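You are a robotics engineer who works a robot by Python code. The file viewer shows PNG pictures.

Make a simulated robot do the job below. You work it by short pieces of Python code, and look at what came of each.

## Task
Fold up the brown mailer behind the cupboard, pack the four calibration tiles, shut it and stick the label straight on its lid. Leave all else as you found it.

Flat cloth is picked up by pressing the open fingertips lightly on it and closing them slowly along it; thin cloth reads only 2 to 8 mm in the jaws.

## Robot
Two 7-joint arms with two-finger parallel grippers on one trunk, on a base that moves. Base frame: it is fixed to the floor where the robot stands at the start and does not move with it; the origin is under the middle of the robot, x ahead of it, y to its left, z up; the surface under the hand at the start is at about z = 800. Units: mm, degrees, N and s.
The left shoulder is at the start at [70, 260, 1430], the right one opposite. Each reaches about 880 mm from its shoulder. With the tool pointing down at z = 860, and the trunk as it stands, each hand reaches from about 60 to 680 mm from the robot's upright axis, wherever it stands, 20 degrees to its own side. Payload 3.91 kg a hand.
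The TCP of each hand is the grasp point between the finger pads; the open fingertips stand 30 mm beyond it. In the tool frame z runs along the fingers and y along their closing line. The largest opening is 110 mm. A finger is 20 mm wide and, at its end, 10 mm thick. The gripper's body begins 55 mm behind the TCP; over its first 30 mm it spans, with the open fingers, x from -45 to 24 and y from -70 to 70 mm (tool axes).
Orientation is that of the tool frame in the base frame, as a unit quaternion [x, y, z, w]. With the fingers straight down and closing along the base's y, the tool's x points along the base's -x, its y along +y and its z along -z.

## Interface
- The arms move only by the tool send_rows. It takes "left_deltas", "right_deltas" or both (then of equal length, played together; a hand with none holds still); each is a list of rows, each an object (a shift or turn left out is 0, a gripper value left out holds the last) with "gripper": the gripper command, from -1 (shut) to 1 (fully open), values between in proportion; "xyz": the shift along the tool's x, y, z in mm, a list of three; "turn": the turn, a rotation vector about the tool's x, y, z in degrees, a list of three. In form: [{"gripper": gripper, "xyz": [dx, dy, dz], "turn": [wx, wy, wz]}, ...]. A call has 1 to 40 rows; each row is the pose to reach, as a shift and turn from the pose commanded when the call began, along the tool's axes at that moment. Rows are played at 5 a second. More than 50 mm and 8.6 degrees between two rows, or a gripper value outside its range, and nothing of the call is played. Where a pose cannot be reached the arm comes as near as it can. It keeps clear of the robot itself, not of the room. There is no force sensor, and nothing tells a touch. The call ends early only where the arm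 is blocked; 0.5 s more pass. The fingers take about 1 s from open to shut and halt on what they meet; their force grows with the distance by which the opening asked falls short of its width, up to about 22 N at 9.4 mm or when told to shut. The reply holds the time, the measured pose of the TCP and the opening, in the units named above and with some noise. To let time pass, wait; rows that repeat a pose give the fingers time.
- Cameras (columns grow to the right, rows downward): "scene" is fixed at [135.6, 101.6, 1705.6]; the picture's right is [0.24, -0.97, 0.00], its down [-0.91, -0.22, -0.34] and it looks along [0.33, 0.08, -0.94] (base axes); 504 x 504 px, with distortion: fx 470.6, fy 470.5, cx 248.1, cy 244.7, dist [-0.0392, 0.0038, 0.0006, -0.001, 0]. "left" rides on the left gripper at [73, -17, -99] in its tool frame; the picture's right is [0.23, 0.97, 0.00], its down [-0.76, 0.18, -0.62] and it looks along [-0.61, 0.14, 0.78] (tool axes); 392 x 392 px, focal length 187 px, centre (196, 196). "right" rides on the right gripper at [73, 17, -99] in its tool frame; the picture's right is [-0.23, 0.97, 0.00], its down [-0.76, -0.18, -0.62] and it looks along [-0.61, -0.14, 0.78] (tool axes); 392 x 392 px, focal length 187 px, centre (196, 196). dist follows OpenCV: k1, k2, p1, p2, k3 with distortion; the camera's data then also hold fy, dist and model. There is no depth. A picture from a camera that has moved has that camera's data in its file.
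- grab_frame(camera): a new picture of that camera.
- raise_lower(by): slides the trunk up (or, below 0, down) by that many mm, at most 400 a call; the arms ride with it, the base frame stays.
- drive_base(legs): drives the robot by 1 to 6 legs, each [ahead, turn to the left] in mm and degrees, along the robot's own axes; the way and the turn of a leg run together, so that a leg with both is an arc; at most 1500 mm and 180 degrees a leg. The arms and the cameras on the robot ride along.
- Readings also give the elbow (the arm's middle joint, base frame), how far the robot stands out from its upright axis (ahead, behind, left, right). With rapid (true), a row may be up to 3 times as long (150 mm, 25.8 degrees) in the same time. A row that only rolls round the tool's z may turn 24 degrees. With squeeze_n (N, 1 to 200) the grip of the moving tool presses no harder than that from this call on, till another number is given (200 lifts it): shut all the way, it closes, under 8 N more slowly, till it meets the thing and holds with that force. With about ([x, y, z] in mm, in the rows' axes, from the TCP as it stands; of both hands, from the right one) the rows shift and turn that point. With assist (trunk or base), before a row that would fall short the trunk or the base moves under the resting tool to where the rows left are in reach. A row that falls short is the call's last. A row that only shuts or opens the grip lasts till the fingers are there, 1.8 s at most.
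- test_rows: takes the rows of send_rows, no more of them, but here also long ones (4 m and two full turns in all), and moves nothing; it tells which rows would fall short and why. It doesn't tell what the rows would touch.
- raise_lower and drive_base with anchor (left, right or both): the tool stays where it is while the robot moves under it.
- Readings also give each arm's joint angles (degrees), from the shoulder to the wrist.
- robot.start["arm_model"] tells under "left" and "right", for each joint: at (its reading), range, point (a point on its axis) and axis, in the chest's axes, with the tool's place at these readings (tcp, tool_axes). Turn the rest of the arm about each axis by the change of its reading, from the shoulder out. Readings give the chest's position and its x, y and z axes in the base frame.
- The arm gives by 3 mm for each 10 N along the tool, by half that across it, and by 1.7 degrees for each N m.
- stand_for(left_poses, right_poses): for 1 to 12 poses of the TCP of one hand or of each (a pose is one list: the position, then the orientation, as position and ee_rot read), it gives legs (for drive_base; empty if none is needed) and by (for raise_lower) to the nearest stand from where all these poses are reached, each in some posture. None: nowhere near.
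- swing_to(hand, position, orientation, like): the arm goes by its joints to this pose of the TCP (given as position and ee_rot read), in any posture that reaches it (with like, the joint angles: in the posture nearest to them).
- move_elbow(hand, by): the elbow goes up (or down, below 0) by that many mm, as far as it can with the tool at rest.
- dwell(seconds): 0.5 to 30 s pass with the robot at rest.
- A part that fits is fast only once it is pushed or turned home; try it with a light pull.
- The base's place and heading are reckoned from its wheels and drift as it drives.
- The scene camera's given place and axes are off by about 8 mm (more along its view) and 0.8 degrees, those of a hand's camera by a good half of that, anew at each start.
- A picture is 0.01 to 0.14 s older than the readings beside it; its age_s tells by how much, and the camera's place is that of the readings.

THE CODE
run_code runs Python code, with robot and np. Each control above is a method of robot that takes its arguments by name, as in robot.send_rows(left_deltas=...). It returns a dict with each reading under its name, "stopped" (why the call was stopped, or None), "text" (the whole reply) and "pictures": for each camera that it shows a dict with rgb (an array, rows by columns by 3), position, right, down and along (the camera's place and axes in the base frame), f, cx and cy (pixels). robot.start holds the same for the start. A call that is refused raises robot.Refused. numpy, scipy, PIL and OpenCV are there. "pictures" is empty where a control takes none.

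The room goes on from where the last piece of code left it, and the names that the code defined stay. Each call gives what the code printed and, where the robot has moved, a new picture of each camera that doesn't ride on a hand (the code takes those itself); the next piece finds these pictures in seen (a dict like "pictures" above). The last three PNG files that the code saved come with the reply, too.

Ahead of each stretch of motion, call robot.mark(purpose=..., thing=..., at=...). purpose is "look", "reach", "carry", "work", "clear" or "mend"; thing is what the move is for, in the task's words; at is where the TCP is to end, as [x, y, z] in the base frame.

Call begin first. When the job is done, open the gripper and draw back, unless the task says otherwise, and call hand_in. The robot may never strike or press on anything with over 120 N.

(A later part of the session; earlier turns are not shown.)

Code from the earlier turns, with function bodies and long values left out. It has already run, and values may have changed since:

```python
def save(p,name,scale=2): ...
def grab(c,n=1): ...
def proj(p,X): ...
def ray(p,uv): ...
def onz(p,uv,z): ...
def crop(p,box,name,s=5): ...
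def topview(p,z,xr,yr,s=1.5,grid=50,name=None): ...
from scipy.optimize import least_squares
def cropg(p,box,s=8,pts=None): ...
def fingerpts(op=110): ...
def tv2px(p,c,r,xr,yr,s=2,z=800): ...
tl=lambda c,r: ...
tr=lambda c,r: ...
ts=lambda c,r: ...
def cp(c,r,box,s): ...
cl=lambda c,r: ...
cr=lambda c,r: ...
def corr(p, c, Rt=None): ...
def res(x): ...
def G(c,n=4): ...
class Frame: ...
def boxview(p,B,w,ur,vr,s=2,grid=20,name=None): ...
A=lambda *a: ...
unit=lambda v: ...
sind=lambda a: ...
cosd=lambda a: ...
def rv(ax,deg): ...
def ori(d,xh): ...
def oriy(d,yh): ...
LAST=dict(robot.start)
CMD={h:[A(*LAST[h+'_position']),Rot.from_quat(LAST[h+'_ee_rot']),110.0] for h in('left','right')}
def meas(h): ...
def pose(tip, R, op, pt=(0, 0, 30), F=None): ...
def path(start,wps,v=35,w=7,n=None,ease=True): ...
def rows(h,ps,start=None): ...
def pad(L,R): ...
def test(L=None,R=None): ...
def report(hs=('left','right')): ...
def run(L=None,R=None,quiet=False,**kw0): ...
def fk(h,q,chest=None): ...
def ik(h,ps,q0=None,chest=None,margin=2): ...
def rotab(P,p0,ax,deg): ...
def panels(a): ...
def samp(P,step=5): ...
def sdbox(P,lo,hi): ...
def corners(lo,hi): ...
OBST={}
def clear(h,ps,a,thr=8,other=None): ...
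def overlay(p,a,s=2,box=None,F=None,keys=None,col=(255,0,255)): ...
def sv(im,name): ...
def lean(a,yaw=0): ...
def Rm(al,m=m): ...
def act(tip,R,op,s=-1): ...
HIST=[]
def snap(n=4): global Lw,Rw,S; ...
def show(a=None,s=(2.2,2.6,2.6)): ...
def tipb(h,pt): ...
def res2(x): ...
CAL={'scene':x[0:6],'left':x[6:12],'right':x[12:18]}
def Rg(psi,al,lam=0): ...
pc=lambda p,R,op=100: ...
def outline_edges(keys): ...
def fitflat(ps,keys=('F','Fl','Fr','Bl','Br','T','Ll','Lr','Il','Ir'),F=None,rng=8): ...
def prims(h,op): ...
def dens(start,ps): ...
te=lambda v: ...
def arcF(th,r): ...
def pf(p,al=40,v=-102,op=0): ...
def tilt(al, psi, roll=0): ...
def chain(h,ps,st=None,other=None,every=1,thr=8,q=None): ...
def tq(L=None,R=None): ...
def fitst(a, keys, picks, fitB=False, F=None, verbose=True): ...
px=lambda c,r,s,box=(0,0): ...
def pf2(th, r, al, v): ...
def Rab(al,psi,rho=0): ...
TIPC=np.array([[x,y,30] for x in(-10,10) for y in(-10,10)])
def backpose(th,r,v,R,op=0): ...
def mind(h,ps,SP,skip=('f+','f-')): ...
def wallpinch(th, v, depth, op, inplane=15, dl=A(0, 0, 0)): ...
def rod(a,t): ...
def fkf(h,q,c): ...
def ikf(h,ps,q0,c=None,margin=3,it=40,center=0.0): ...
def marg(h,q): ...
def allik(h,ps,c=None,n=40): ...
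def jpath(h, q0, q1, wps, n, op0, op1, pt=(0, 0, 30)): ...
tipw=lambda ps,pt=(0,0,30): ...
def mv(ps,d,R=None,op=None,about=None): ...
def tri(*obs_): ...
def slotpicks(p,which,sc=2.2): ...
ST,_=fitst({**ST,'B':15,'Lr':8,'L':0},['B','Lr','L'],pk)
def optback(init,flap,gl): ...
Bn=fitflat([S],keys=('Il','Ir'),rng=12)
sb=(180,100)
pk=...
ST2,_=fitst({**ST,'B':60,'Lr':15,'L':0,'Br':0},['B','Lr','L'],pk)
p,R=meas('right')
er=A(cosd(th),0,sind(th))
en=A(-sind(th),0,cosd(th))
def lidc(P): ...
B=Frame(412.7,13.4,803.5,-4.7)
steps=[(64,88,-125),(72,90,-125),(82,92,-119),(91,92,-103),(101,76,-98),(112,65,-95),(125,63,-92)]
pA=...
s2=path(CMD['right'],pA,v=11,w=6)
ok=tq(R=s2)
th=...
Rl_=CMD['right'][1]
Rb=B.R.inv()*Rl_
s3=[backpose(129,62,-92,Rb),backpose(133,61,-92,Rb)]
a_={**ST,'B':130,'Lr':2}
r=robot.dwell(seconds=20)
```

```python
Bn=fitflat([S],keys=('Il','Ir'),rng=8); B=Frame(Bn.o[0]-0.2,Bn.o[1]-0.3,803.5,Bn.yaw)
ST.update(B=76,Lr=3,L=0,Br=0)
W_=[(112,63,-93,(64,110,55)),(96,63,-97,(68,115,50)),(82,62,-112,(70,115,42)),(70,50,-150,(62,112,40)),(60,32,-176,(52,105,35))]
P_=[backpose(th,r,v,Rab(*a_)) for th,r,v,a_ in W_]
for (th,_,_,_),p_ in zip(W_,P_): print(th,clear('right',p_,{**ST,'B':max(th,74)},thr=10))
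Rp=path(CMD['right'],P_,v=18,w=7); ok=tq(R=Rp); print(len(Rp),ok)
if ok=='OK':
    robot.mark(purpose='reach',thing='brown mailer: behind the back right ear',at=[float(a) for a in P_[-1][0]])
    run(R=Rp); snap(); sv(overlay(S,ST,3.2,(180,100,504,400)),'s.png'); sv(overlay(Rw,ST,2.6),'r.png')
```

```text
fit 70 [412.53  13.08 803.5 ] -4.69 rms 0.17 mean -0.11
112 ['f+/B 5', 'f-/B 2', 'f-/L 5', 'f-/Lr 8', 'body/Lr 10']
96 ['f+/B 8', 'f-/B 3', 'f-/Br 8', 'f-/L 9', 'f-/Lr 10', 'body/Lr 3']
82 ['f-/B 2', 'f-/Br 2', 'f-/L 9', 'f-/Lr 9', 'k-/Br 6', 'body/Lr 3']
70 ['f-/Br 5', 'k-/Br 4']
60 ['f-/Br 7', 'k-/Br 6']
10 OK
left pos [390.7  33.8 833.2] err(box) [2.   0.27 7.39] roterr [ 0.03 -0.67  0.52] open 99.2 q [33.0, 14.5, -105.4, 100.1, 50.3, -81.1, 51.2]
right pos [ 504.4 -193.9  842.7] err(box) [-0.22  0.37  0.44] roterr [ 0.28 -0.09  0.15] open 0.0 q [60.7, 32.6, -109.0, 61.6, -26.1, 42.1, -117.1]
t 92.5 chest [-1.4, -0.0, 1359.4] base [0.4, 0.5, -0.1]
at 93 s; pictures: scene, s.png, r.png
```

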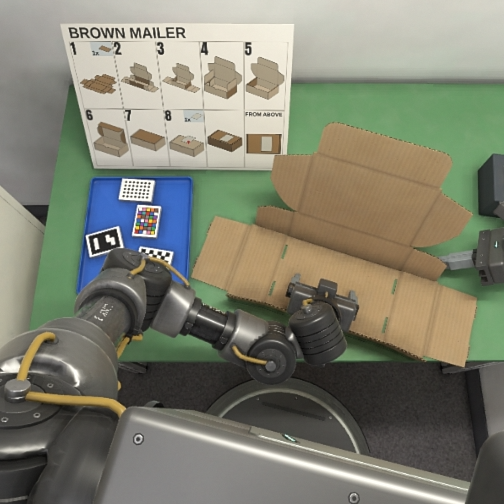

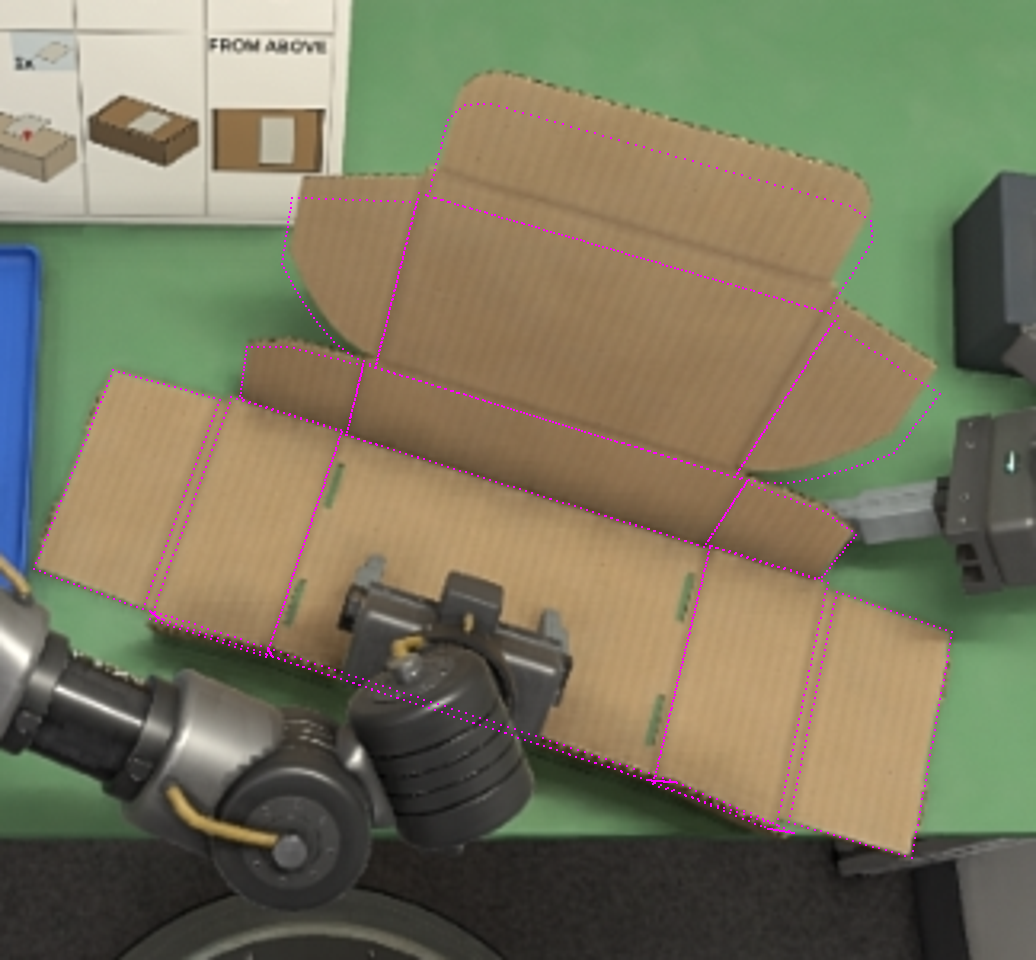

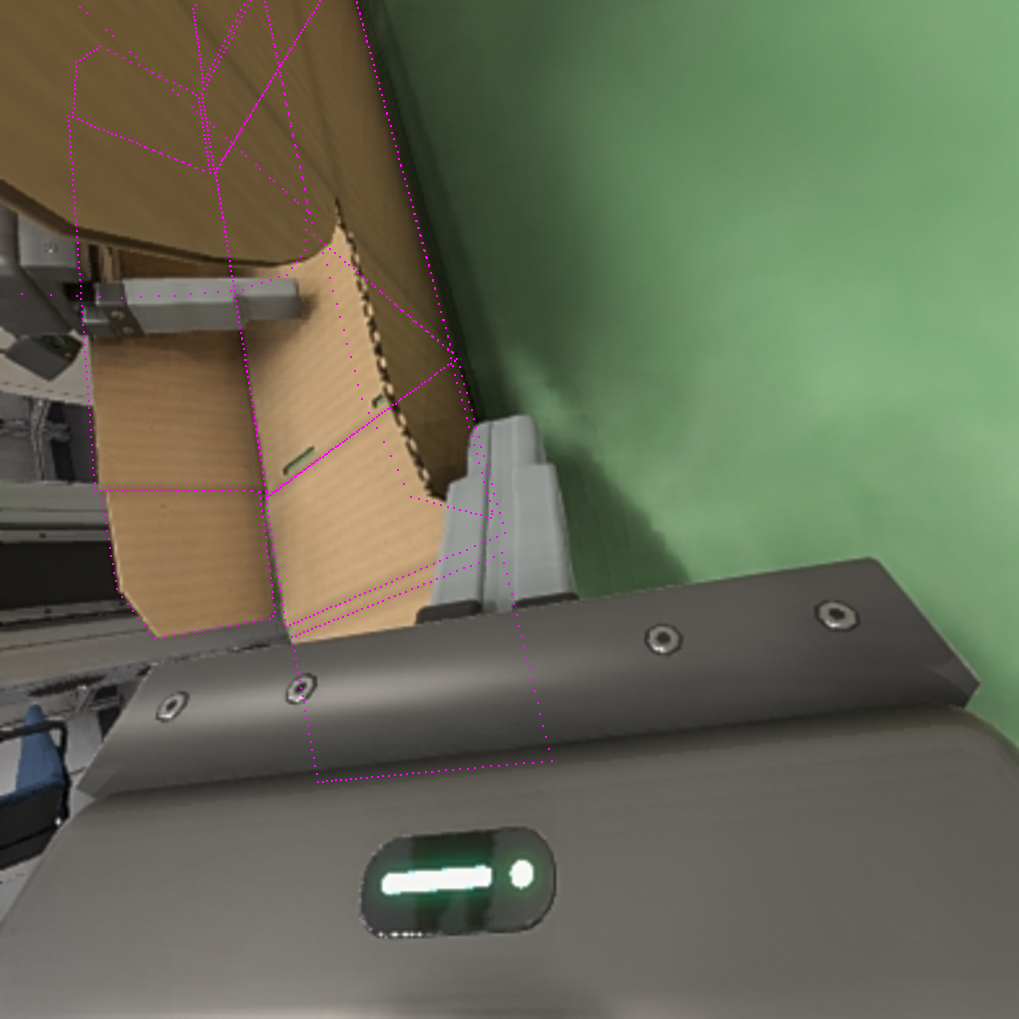

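```python
sb=(180,100)
pk=[(S,px(303,177,3.2,sb),'Ll',7),(S,px(936,367,3.2,sb),'Lr',7),(S,px(836,286,3.2,sb),'L',1),(S,px(854,533,3.2,sb),'Br',3),(S,px(246,343,3.2,sb),'Bl',3),(S,px(650,110,3.2,sb),'T',(3,4)),(Rw,px(430,492,2.6),'Br',3),(Rw,px(338,205,2.6),'B',1),(Rw,px(118,590,2.6),'Fr',2),(Rw,px(158,636,2.6),'Fr',3),(Rw,px(93,400,2.6),'F',(1,2))]
ST,_=fitst(ST,['B','L','Br','F','Fr'],pk)
def earframe(nm,th,ph):
    su=1 if nm[0]=='B' else -1; sv_=1 if nm[1]=='l' else -1
    er=A(su*cosd(th),0,sind(th)); en=A(-su*sind(th),0,cosd(th)); ev=A(0,sv_,0)
    ee=ev*cosd(ph)+en*sind(ph); ni=-ev*sind(ph)+en*cosd(ph)
    return A(su*76.5,sv_*117.5,-1.5),er,ee,ni
def earpose(nm,th,ph,rho,r,R,op=0):
    o,er,ee,ni=earframe(nm,th,ph); c=o+er*r+ee*rho-1.5*ni
    off=((R.apply(TIPC)-R.apply([0,0,30]))@ni).max()
    return pose(c-off*ni,R,op)
def otherpts(h,ps):
    g=np.linspace(0,1,6); G3=np.array(np.meshgrid(g,g,g)).reshape(3,-1).T
    return np.vstack([ps[1].apply(lo+G3*(hi-lo))+ps[0] for lo,hi in prims(h,ps[2]).values()])
def optgen(h,mk,states,init,extra=None,other=None,want=11,lam=0.06,keys=None,first=None):
    SPs=[]; oh='left' if h=='right' else 'right'
    for a_ in states:
        Pn=panels(a_); L_=[B.w(samp(Pn[k],8)) for k in(keys or Pn)]+[v_[::3] for v_ in OBST.values()]
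        SPs.append(np.vstack(L_))
    OP=otherpts(oh,other) if other is not None else None
    def f(z):
        z=z.reshape(-1,3); r=[]; Rs=[] if first is None else [B.R.inv()*first]
        for i in range(len(states)):
            R=Rab(*z[i]); ps=mk(i,R); Rs.append(R)
            r+=list(np.maximum(want-mind(h,ps,SPs[i],skip=('f+','f-','k+','k-')),0)); r+=list(np.maximum(3-mind(h,ps,SPs[i])[:2],0)*1.5)
            if OP is not None: r+=list(0.7*np.maximum(25-mind(h,ps,OP)[2:],0))
            r.append(0.03*(z[i,0]-init[i][0])); r.append(0.03*(z[i,1]-init[i][1])); r.append(0.02*(z[i,2]-init[i][2]))
            if extra: r+=list(extra(i,z[i],R))
        for a_,b_ in zip(Rs,Rs[1:]): r+=list(np.degrees((a_.inv()*b_).as_rotvec())*lam)
        return np.array(r)
    so=least_squares(lambda y:f(y-900),np.array(init,float).ravel()+900,diff_step=1e-3,max_nfev=20); z=(so.x-900).reshape(-1,3); print('cost',round(so.cost,1)); out=[]
    for i in range(len(states)):
        ps=mk(i,Rab(*z[i])); out.append(ps); print(i,z[i].round(),mind(h,ps,SPs[i]).round(),None if OP is None else mind(h,ps,OP).min().round())
    return z,out
hold5=pose((8,62,-7),lean(22),90,(10,0,30))
th0=ST['B']; E_=[(8,th0+2),(30,th0+6),(55,th0+6),(80,th0+3),(105,th0-1),(130,th0-5),(152,th0-7)]
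sts=[{**ST,'B':t,'Br':p_} for p_,t in E_]
zE,pE=optgen('right',lambda i,R:earpose('Br',E_[i][1],E_[i][0],56,27,R),sts,[(52,100,32),(50,92,25),(48,85,20),(46,77,15),(45,68,10),(45,60,5),(45,50,0)],other=hold5,first=CMD['right'][1])
print(tq(R=path(CMD['right'],pE,v=16)))
```

```text
{'F': 82.2, 'Fr': -2.3, 'B': 69.7, 'Lr': 3.0, 'L': 1.2, 'Br': 2.0} [412.33  12.78 803.5 ] -4.69 res [ 1.  -0.9  0.5 -1.9 -0.4 -0.9 -1.7 -0.2 -0.9 -0.9 -2.4  0.4 -1.3 -2.3 -0.9 -0.2  1.   1.8  0.1 -1.9  0.6  2.7  0.4  0.  -1.4  0.1  0.8  0.1 -1.5]
cost 0.6
0 [ 56. 106.  31.] [16.  3. 25. 31. 40. 39. 59.] 25.0
1 [52. 95. 24.] [20.  6. 43. 42. 58. 28. 82.] 35.0
2 [49. 87. 19.] [23. 12. 57. 53. 64. 22. 93.] 43.0
3 [47. 79. 14.] [24. 18. 49. 63. 55. 38. 88.] 51.0
4 [46. 71.  9.] [25. 23. 38. 66. 52. 65. 89.] 57.0
5 [45. 64.  5.] [24. 27. 36. 66. 47. 78. 72.] 57.0
6 [45. 59.  1.] [23. 29. 32. 67. 48. 77. 61.] 52.0
OK
at 93 s; pictures: scene
```

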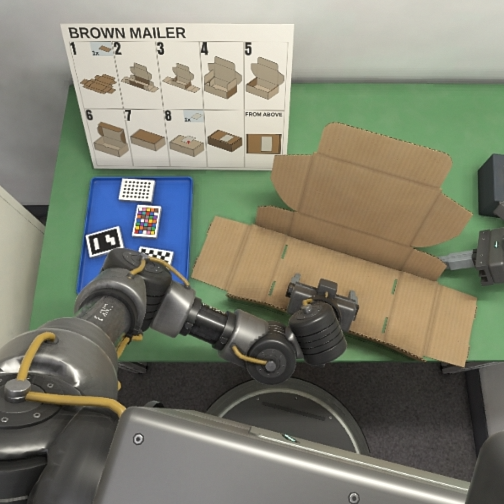

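```python
Rp=path(CMD['right'],pE[1:],v=15)
hl=[*meas('left'),100]
print([clear('right',p_,{'B':-1},other=hl,thr=-99) for p_ in Rp[-4:]],len(Rp))
ok=tq(R=Rp); print(ok)
if ok=='OK':
    robot.mark(purpose='work',thing='brown mailer: fold in the back right ear',at=[float(a) for a in Rp[-1][0]])
    run(R=Rp); snap(); a_={**ST,'B':64,'Br':148}; sv(overlay(S,a_,4,(260,150,504,400),keys=['B','Br','L','F','Fr']),'s.png'); sv(overlay(Rw,a_,2.6,keys=['B','Br','L','base']),'r.png')
```

```text
[[], [], [], []] 14
OK
left pos [390.7  33.8 833.2] err(box) [2.   0.27 7.39] roterr [ 0.03 -0.67  0.52] open 99.2 q [33.0, 14.5, -105.4, 100.0, 50.3, -81.1, 51.2]
right pos [452.5 -81.1 862.2] err(box) [-0.1   0.11 -0.54] roterr [-0.09 -0.09  0.23] open 0.0 q [48.4, 36.0, -100.3, 102.8, -5.9, -29.5, -117.0]
t 95.8 chest [-1.5, -0.0, 1359.4] base [0.4, 0.5, -0.1]
at 96 s; pictures: scene, s.png, r.png
```

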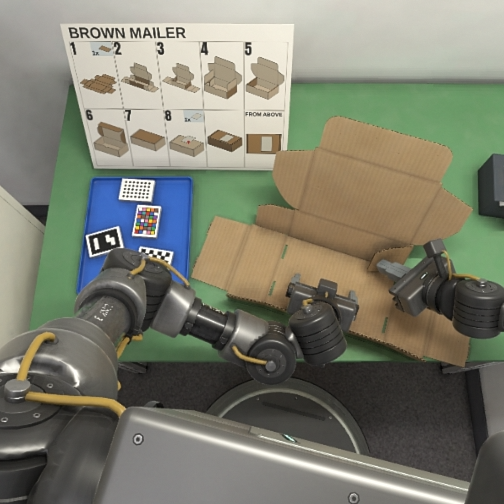

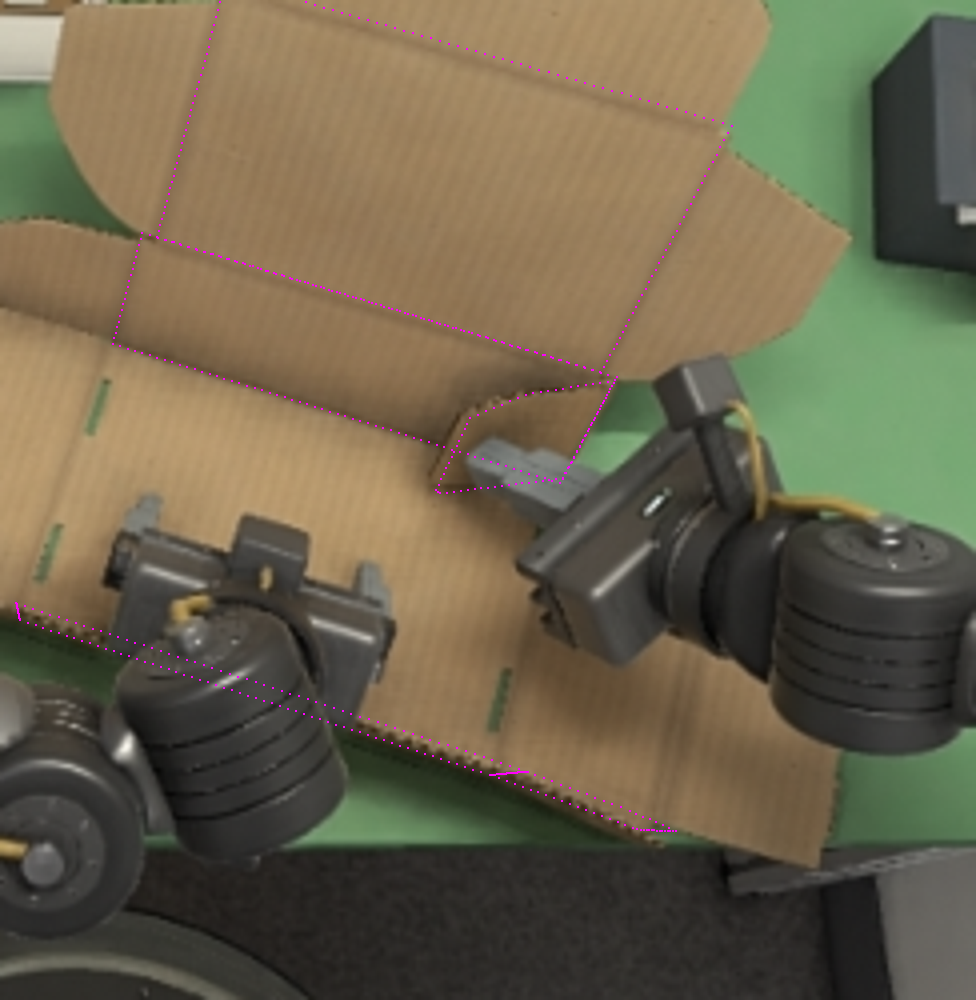

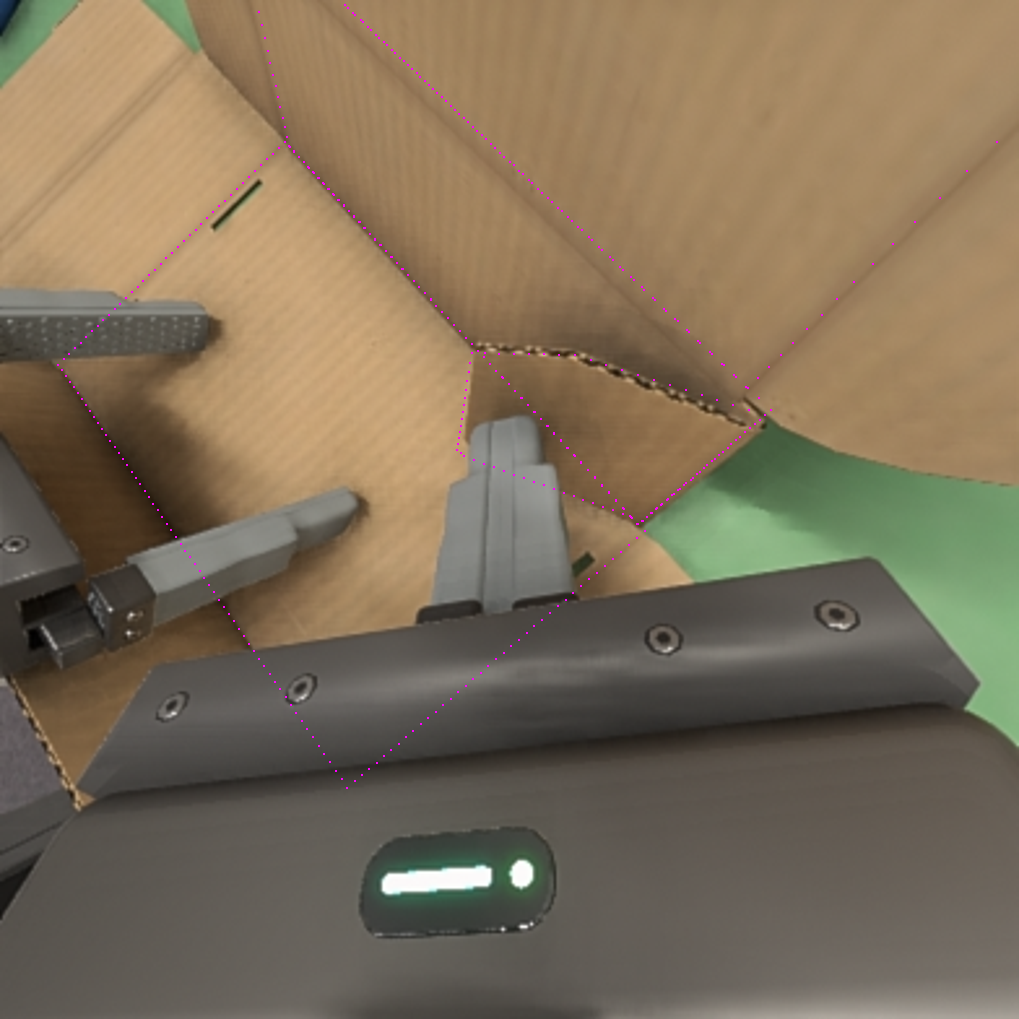

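```python
ST['Br']=75
th0=ST['F']; E_=[(-12,th0),(10,th0+3),(35,th0+5),(60,th0+4),(85,th0+2),(110,th0-1),(132,th0-3),(152,th0-4)]
sts=[{**ST,'F':t,'Fr':max(p_,-2)} for p_,t in E_]
zF,pF=optgen('right',lambda i,R:earpose('Fr',E_[i][1],E_[i][0],56,27,R),sts,[(48,75,35),(48,78,40),(47,82,45),(46,87,50),(45,92,55),(45,97,60),(45,102,65),(45,106,70)],other=hold5)
back=[earpose('Br',68,p_,rho,27,Rab(*a_)) for p_,rho,a_ in[(125,57,(45,64,4)),(95,60,(46,70,9)),(68,68,(47,74,14))]]
way=[pose((-15,-205,32),Rab(48,75,22),0),pose((-75,-216,30),Rab(48,75,29),0),pose((-101,-203,27),Rab(48,75,33),0)]
Rp=path(CMD['right'],back+way+[pF[0]],v=24)
Lp=[CMD['left']]*4+path(CMD['left'],[pose((-11,26,10),lean(34),98,(10,0,30)),pose((4,54,14),lean(25),90,(10,0,30)),pose((8,62,6),lean(22),90,(10,0,30)),hold5],n=len(Rp)-5)
sw=path(pF[0],pF[1:],v=15)
print(len(Rp),tq(Lp,Rp+sw)); print([(i,clear('right',r,ST,thr=5)) for i,r in enumerate(Rp) if i>4 and clear('right',r,ST,thr=5)]); print([(i,clear('left',l,ST,thr=4)) for i,l in enumerate(Lp) if i>4 and clear('left',l,ST,thr=4)]); print(clear('left',hold5,{**ST,'F':91,'B':91},thr=12))
```

```text
cost 0.1
0 [47. 78. 41.] [ 9. 17. 35. 46. 56. 85. 88.] 30.0
1 [47. 80. 43.] [ 9. 11. 38. 51. 59. 91. 92.] 33.0
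2 [46. 83. 46.] [15. 15. 38. 54. 61. 94. 95.] 35.0
3 [46. 87. 50.] [20. 17. 39. 56. 63. 72. 98.] 37.0
4 [45. 92. 54.] [ 26.  18.  42.  61.  66.  44. 103.] 39.0
5 [45. 96. 59.] [24. 18. 38. 64. 61. 33. 84.] 42.0
6 [ 45. 100.  62.] [27. 16. 23. 48. 44. 35. 74.] 43.0
7 [ 45. 103.  65.] [24. 14. 16. 35. 31. 32. 75.] 41.0
14 OK
[]
[(11, ['f+/table 4', 'f-/table 4']), (12, ['f+/table -4', 'f+/base 4', 'f+/Ol 4', 'f-/table -4', 'f-/base -3'])]
['f+/table -4', 'f+/base 4', 'f+/Ol 4', 'f-/table -4', 'f-/base -3', 'cam/F 9']
at 96 s; pictures: scene
```

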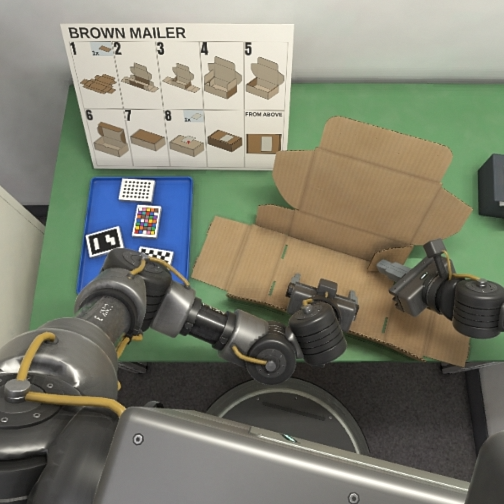

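```python
Lp=[CMD['left']]*5+path(CMD['left'],[pose((-11,26,10),lean(34),98,(10,0,30)),pose((4,54,14),lean(25),90,(10,0,30)),pose((8,62,6),lean(22),90,(10,0,30)),hold5],n=len(Rp)-5)
robot.mark(purpose='reach',thing='brown mailer: behind the front right ear',at=[float(a) for a in pF[0][0]])
if run(Lp,Rp):
    snap(); Bn=fitflat([S],keys=('Il','Ir'),rng=8); a_={**ST}; sv(overlay(S,a_,4,(260,150,504,400),keys=['B','Br','L','F','Fr']),'s0.png'); Sa=S
    if np.linalg.norm(Bn.o-B.o)<3 and abs(Bn.yaw-B.yaw)<1:
        robot.mark(purpose='work',thing='brown mailer: fold in the front right ear',at=[float(a) for a in sw[-1][0]])
        run(R=sw); snap(); a_={**ST,'F':78,'Fr':152}; sv(overlay(S,a_,4,(260,150,504,400),keys=['B','Br','L','F','Fr']),'s.png'); sv(overlay(Rw,a_,2.6,keys=['F','Fr','Br','base']),'r.png')
```

```text
left pos [421.7  73.5 833.5] err(box) [-1.66 -0.71  5.44] roterr [-0.03 -0.51 -0.46] open 91.2 q [9.2, 11.0, -54.3, 101.3, 25.6, -82.6, 24.8]
right pos [ 286.  -168.6  843.9] err(box) [ 0.38 -0.67 -1.73] roterr [-0.16 -0.26 -0.08] open 0.0 q [34.0, 54.5, -102.6, 115.2, 0.8, -15.6, -105.8]
t 99.1 chest [-0.9, -0.5, 1359.6] base [0.4, 0.5, -0.1]
fit 82 [412.8   13.78 803.5 ] -4.84 rms 0.17 mean -0.04
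left pos [421.7  73.5 833.4] err(box) [-1.66 -0.71  5.34] roterr [-0.03 -0.51 -0.46] open 91.2 q [9.3, 11.1, -54.5, 101.5, 25.7, -82.8, 24.9]
right pos [364.6 -79.  857.5] err(box) [ 0.37 -0.62  0.09] roterr [-0.04 -0.36 -0.3 ] open 0.0 q [51.5, 36.4, -99.8, 101.1, -28.2, -3.1, -77.0]
t 102.3 chest [-2.8, -0.5, 1358.9] base [0.4, 0.5, -0.1]
at 102 s; pictures: scene, s0.png, s.png, r.png
```

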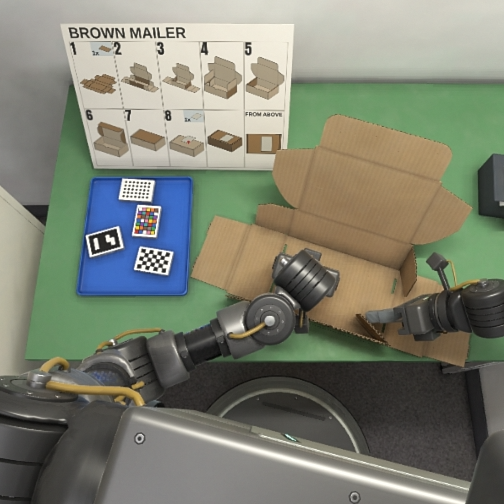

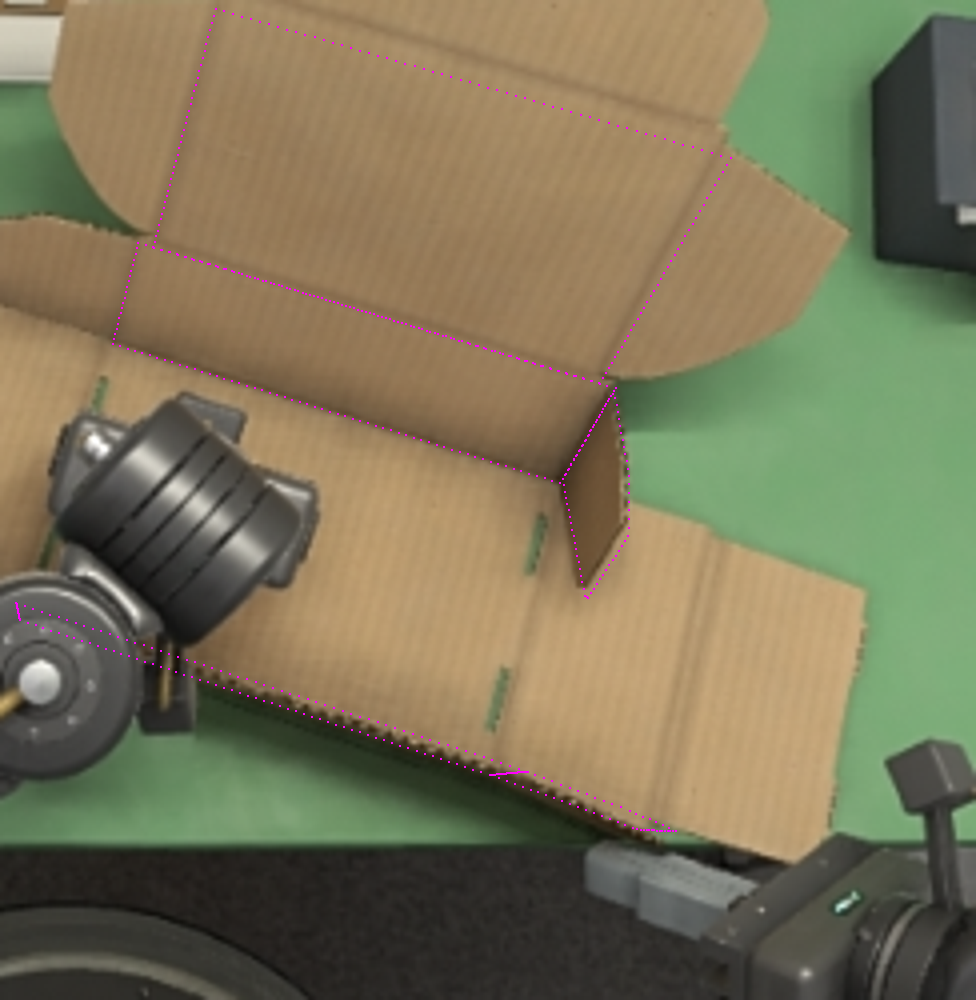

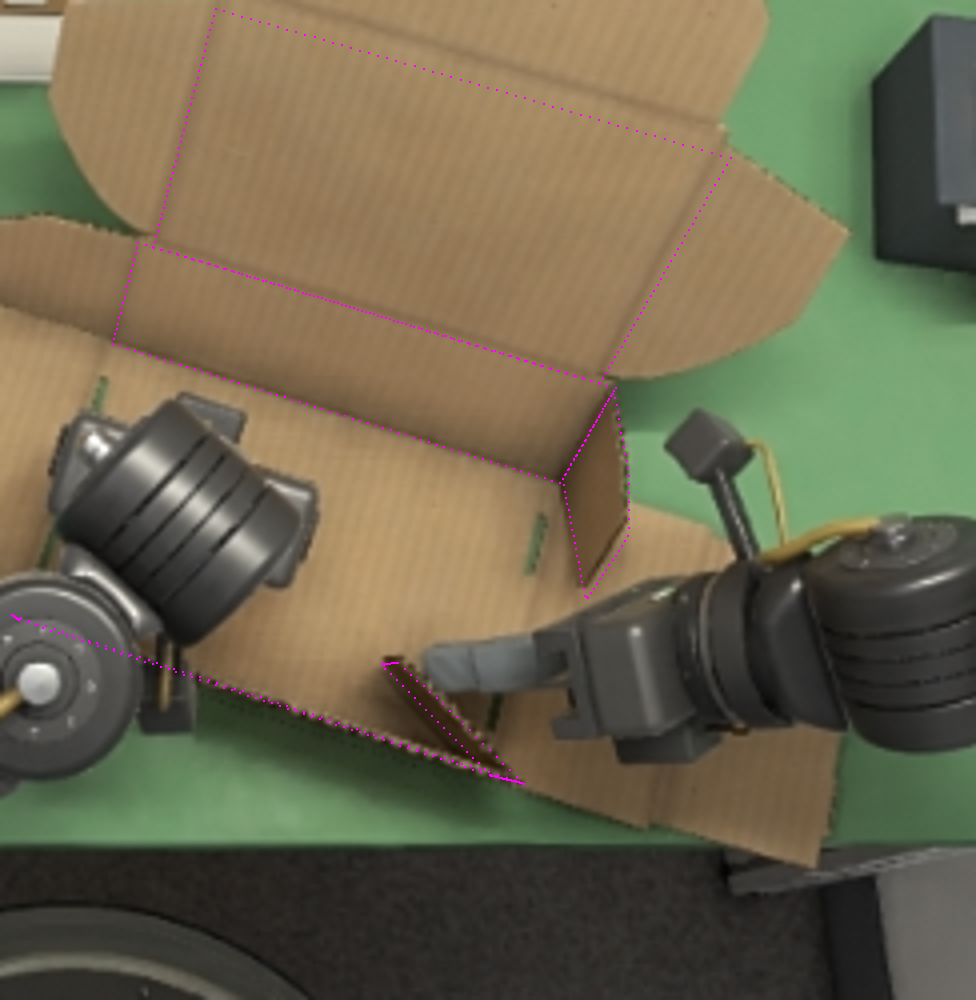

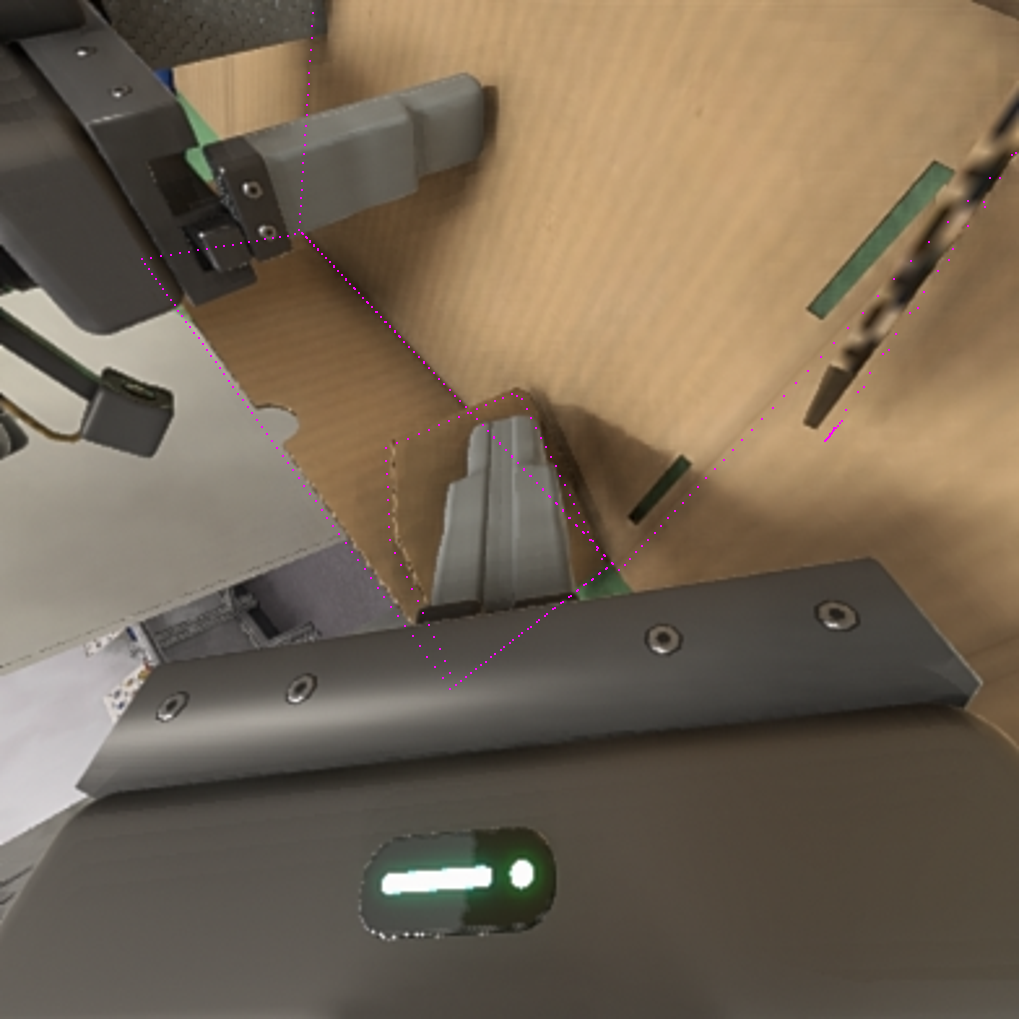

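```python
B=Frame(Bn.o[0]-0.2,Bn.o[1]-0.3,803.5,Bn.yaw); sb=(260,150)
pk=[(S,px(849,232,4,sb),'Lr',7),(S,px(724,128,4,sb),'L',1),(S,px(626,520,4,sb),'Br',3),(S,px(582,587,4,sb),'Br',4),(S,px(604,378,4,sb),'L',0),(Rw,px(832,367,2.6),'Br',3),(Rw,px(393,442,2.6),'Fr',3),(Rw,px(224,360,2.6),'F',(1,2)),(S,px(300,712,4,sb),'F',(1,2))]
STa,_=fitst({**ST,'Fr':152},['B','L','Br','F','Fr'],pk)
ST.update(B=STa['B'],L=STa['L'],Br=STa['Br'],Fr=76,F=82,Fl=-2)
RhR=Rab(20,90,0); holdR=pose((0,-42,-7),RhR,84,(-10,0,30))
Rp=path(CMD['right'],[earpose('Fr',80,128,58,28,Rab(42,99,55)),earpose('Fr',81,105,72,30,Rab(37,95,42)),pose((6,-85,30),Rab(30,92,25),0),pose((2,-52,26),Rab(23,90,8),45),pose((0,-42,8),RhR,84,(-10,0,30)),holdR],v=16,w=6.5)
print(len(Rp),tq(R=Rp)); print([(i,clear('right',r,ST,thr=6,other=hold5)) for i,r in enumerate(Rp) if clear('right',r,ST,thr=6,other=hold5)])
print(B.R.inv().apply(Rab(45,-90,90).apply([1,0,0])))
th0=82; E_=[(-14,th0),(10,th0+3),(35,th0+5),(60,th0+4),(85,th0+2),(110,th0-1),(135,th0-3),(160,th0-4)]
sts=[{**ST,'F':t,'Fl':max(p_,-2)} for p_,t in E_]
zFl,pFl=optgen('left',lambda i,R:earpose('Fl',E_[i][1],E_[i][0],56,29,R),sts,[(32,-55,120),(32,-60,115),(32,-65,110),(32,-70,105),(32,-75,100),(35,-80,95),(38,-85,90),(42,-92,85)],other=holdR)
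th0=ST['B']; E_=[(-14,th0),(10,th0+3),(35,th0+6),(60,th0+5),(85,th0+2),(110,th0-1),(135,th0-3),(160,th0-4)]
sts=[{**ST,'Fl':88,'B':t,'Bl':max(p_,0)} for p_,t in E_]
zBl,pBl=optgen('left',lambda i,R:earpose('Bl',E_[i][1],E_[i][0],56,29,R),sts,[(42,-85,85),(40,-80,90),(38,-72,98),(36,-64,105),(34,-55,115),(32,-45,125),(30,-35,135),(30,-25,145)],other=holdR)
```

```text
{'F': 77.6, 'Fr': 144.9, 'B': 65.6, 'Lr': 3.0, 'L': -0.5, 'Br': 77.8} [412.6   13.48 803.5 ] -4.84 res [-1.9 -0.5 -0.9 -2.3 -0.7 -1.2  0.8  0.7  0.1 -0.5  0.8 -0.4  2.  -0.9  1.1 -0.2 -0.6 -0.   0.2 -0.1 -0.4 -3.1  0.5]
13 OK
[(0, ['f+/Fr -2', 'f-/Fr 2', 'k+/Fr -5', 'k-/Fr 1']), (1, ['f+/Fr -2', 'f-/Fr 0', 'k+/Fr -5', 'k-/Fr 0']), (2, ['f+/Fr -3', 'f-/Fr -2', 'k+/Fr -6', 'k-/Fr -2']), (3, ['f+/Fr 0', 'f-/Fr -3', 'k+/Fr 0', 'k-/Fr -3']), (4, ['f-/Fr 4', 'k-/Fr 3']), (9, ['cam/other 12']), (10, ['cam/other 0']), (11, ['f+/table 5', 'f+/base 4', 'f-/table 5', 'f-/base 4', 'cam/other -2']), (12, ['f+/table -4', 'f+/base -0', 'f-/table -4', 'f-/base -0', 'cam/other -2'])]
[-1.   -0.08  0.  ]
cost 0.1
0 [ 32. -58. 117.] [ 17.  16.  54.  54.  84.  98. 132.] 40.0
1 [ 32. -61. 114.] [ 11.   7.  56.  57.  86. 104. 136.] 43.0
2 [ 32. -65. 109.] [ 18.  10.  58.  60.  88. 107. 138.] 45.0
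3 [ 33. -70. 105.] [ 23.  11.  58.  63.  88.  92. 138.] 47.0
4 [ 33. -75. 100.] [ 25.  11.  54.  64.  83.  81. 131.] 49.0
5 [ 35. -80.  95.] [ 23.  12.  53.  70.  79.  74. 125.] 52.0
6 [ 36. -85.  91.] [ 19.  12.  46.  73.  67.  65. 115.] 52.0
7 [ 37. -88.  88.] [ 11.  10.  27.  65.  54.  58. 103.] 48.0
cost 4.7
0 [ 45. -87.  69.] [ 4.  3. 10. 50. 38. 73. 83.] 23.0
1 [  49. -106.   66.] [ 8.  3. 14. 53. 44. 83. 86.] 26.0
2 [ 43. -82.  91.] [13.  3. 34. 52. 49. 97. 87.] 44.0
3 [ 38. -67. 101.] [18.  7. 58. 56. 74. 86. 99.] 53.0
4 [ 35. -56. 108.] [ 23.  12.  62.  68.  83.  63. 122.] 61.0
5 [ 33. -46. 112.] [ 26.  16.  45.  70.  64.  50. 107.] 54.0
6 [ 32. -41. 110.] [29. 20. 26. 64. 45. 50. 87.] 26.0
7 [ 33. -48.  94.] [28. 21. 12. 54. 30. 64. 77.] 25.0
at 102 s; pictures: scene
```

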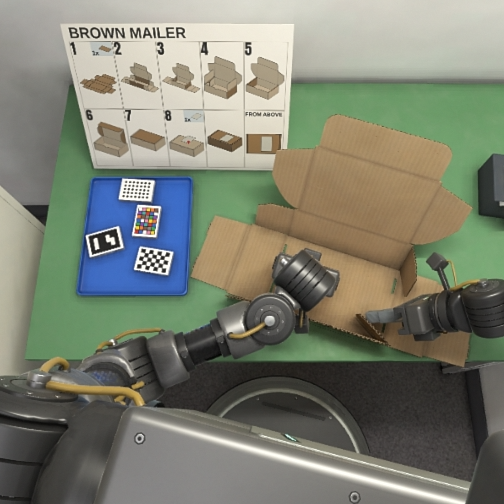

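```python
b1=onz(S,A(287,170),803); b2=onz(S,A(91.5,167.5),803)
zs=np.arange(900,1200,2.); wd=[np.linalg.norm(onz(S,A(293.3,24),z)-onz(S,A(60.5,24),z)) for z in zs]; zt=zs[np.argmin(np.abs(np.array(wd)-np.linalg.norm(b1-b2)))]
t1=onz(S,A(293.3,24),zt); t2=onz(S,A(60.5,24),zt); print(b1,b2,t1,t2); SHEET0=(b1,b2)
gg=np.linspace(0,1,41); OBST['sheet']=np.array([(b1+(b2-b1)*a)*(1-b)+(t1+(t2-t1)*a)*b for a in gg for b in gg])
tc=onz(S,np.array([(91,177),(192,177),(187,295),(77,295)],float),815); OBST['tray']=np.vstack([np.linspace(a,b,40) for a,b in zip(tc,np.roll(tc,-1,0))]); print(B.b(tc))
RhR=Rab(28,90,0); holdR=pose((0,-42,-7),RhR,84,(-10,0,30))
Rp=path(CMD['right'],[earpose('Fr',80,128,58,28,Rab(42,99,55)),earpose('Fr',81,105,72,30,Rab(38,95,42)),pose((6,-85,30),Rab(34,92,25),0),pose((2,-52,26),Rab(30,90,8),45),pose((0,-42,8),RhR,84,(-10,0,30)),holdR],n=17)
print(clear('right',holdR,ST,thr=15))
th0=ST['B']; E_=[(-16,th0),(10,th0+3),(35,th0+6),(60,th0+5),(85,th0+2),(110,th0-1),(135,th0-3),(162,th0-4)]
sts=[{**ST,'Fl':88,'B':t,'Bl':max(p_,0)} for p_,t in E_]
zBl,pBl=optgen('left',lambda i,R:earpose('Bl',E_[i][1],E_[i][0],58,29,R),sts,[(50,-102,70),(48,-98,75),(44,-85,85),(40,-72,95),(36,-60,105),(34,-52,110),(33,-46,112),(33,-42,112)],other=holdR)
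Lp=[CMD['left']]*4+path(CMD['left'],[pose((5,64,35),lean(22),60,(10,0,30)),pose((-15,110,100),Rab(25,-25,155),10),pose((-85,175,100),Rab(30,-50,125),0),pose((-108,185,55),Rab(32,-58,117),0),pFl[0]],v=32)
swF=path(pFl[0],pFl[1:],v=15)
print(len(Lp),len(Rp),tq(Lp+swF,Rp))
print([(i,clear('left',l,ST,thr=6,other=Rp[min(i,len(Rp)-1)])) for i,l in enumerate(Lp) if i>4 and clear('left',l,ST,thr=6,other=Rp[min(i,len(Rp)-1)])])
```

```text
[646.56 157.74 803.  ] [551.11 575.39 803.  ] [ 806.29  197.28 1048.  ] [ 709.01  614.17 1048.  ]
[[  64.19  555.7    11.5 ]
 [ 133.25  349.19   11.5 ]
 [-110.75  263.97   11.5 ]
 [-180.81  468.18   11.5 ]]
['f+/table -4', 'f+/base -0', 'f-/table -4', 'f-/base -0', 'prot/Fr 9', 'prot/Br 12', 'body2/Fr 12', 'body2/Br 10']
cost 1.6
0 [ 44. -83.  70.] [ 4.  3. 11. 51. 39. 73. 78.] 23.0
1 [ 51. -98.  56.] [ 7.  3. 23. 47. 45. 80. 66.] 25.0
2 [ 43. -87.  71.] [13.  4. 18. 61. 47. 96. 90.] 43.0
3 [ 38. -75.  85.] [19.  7. 51. 55. 59. 97. 90.] 54.0
4 [ 35. -63.  97.] [ 24.  13.  64.  67.  90.  73. 111.] 62.0
5 [ 34. -54. 105.] [ 27.  16.  49.  70.  69.  56. 114.] 65.0
6 [ 33. -49. 110.] [29. 20. 32. 69. 50. 48. 94.] 50.0
7 [ 33. -46. 113.] [26. 22. 20. 57. 35. 42. 73.] 31.0
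16 17 (row 11: the arm would meet the robot's body; short by 10.0 mm and 1.0 degrees; another posture of the arm rea
[]
at 102 s; pictures: scene
```

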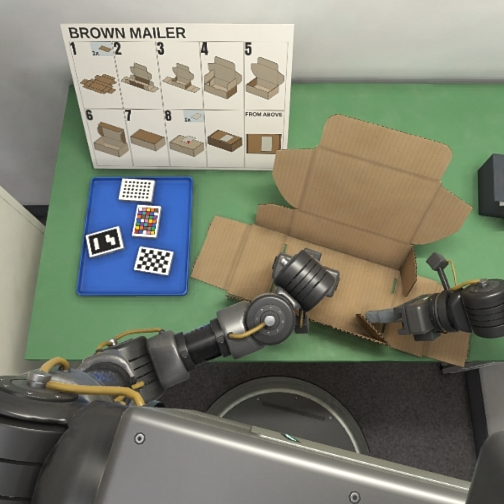

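```python
Sx=corr(HIST[0][0]['scene'],CAL['scene'])
sv(cropg(Sx,(0,170,200,420),5),'a.png')
sv(overlay(corr(HIST[-4][0]['right'],CAL['right']),None,2.5),'b.png')
print(onz(Sx,np.array([(112,365),(111,392)],float),0))
for q_ in[(0,187),(44,227)]:
    d=ray(Sx,A(*q_)); print(np.degrees(np.arctan2(d[1],d[0])),d/np.linalg.norm(d[:2]))
```

```text
[[185.9  637.2    0.  ]
 [ 97.7  609.46   0.  ]]
63.66922664934719 [ 0.44  0.9  -1.24]
63.59349830916882 [ 0.44  0.9  -1.56]
at 102 s; pictures: a.png, b.png
```

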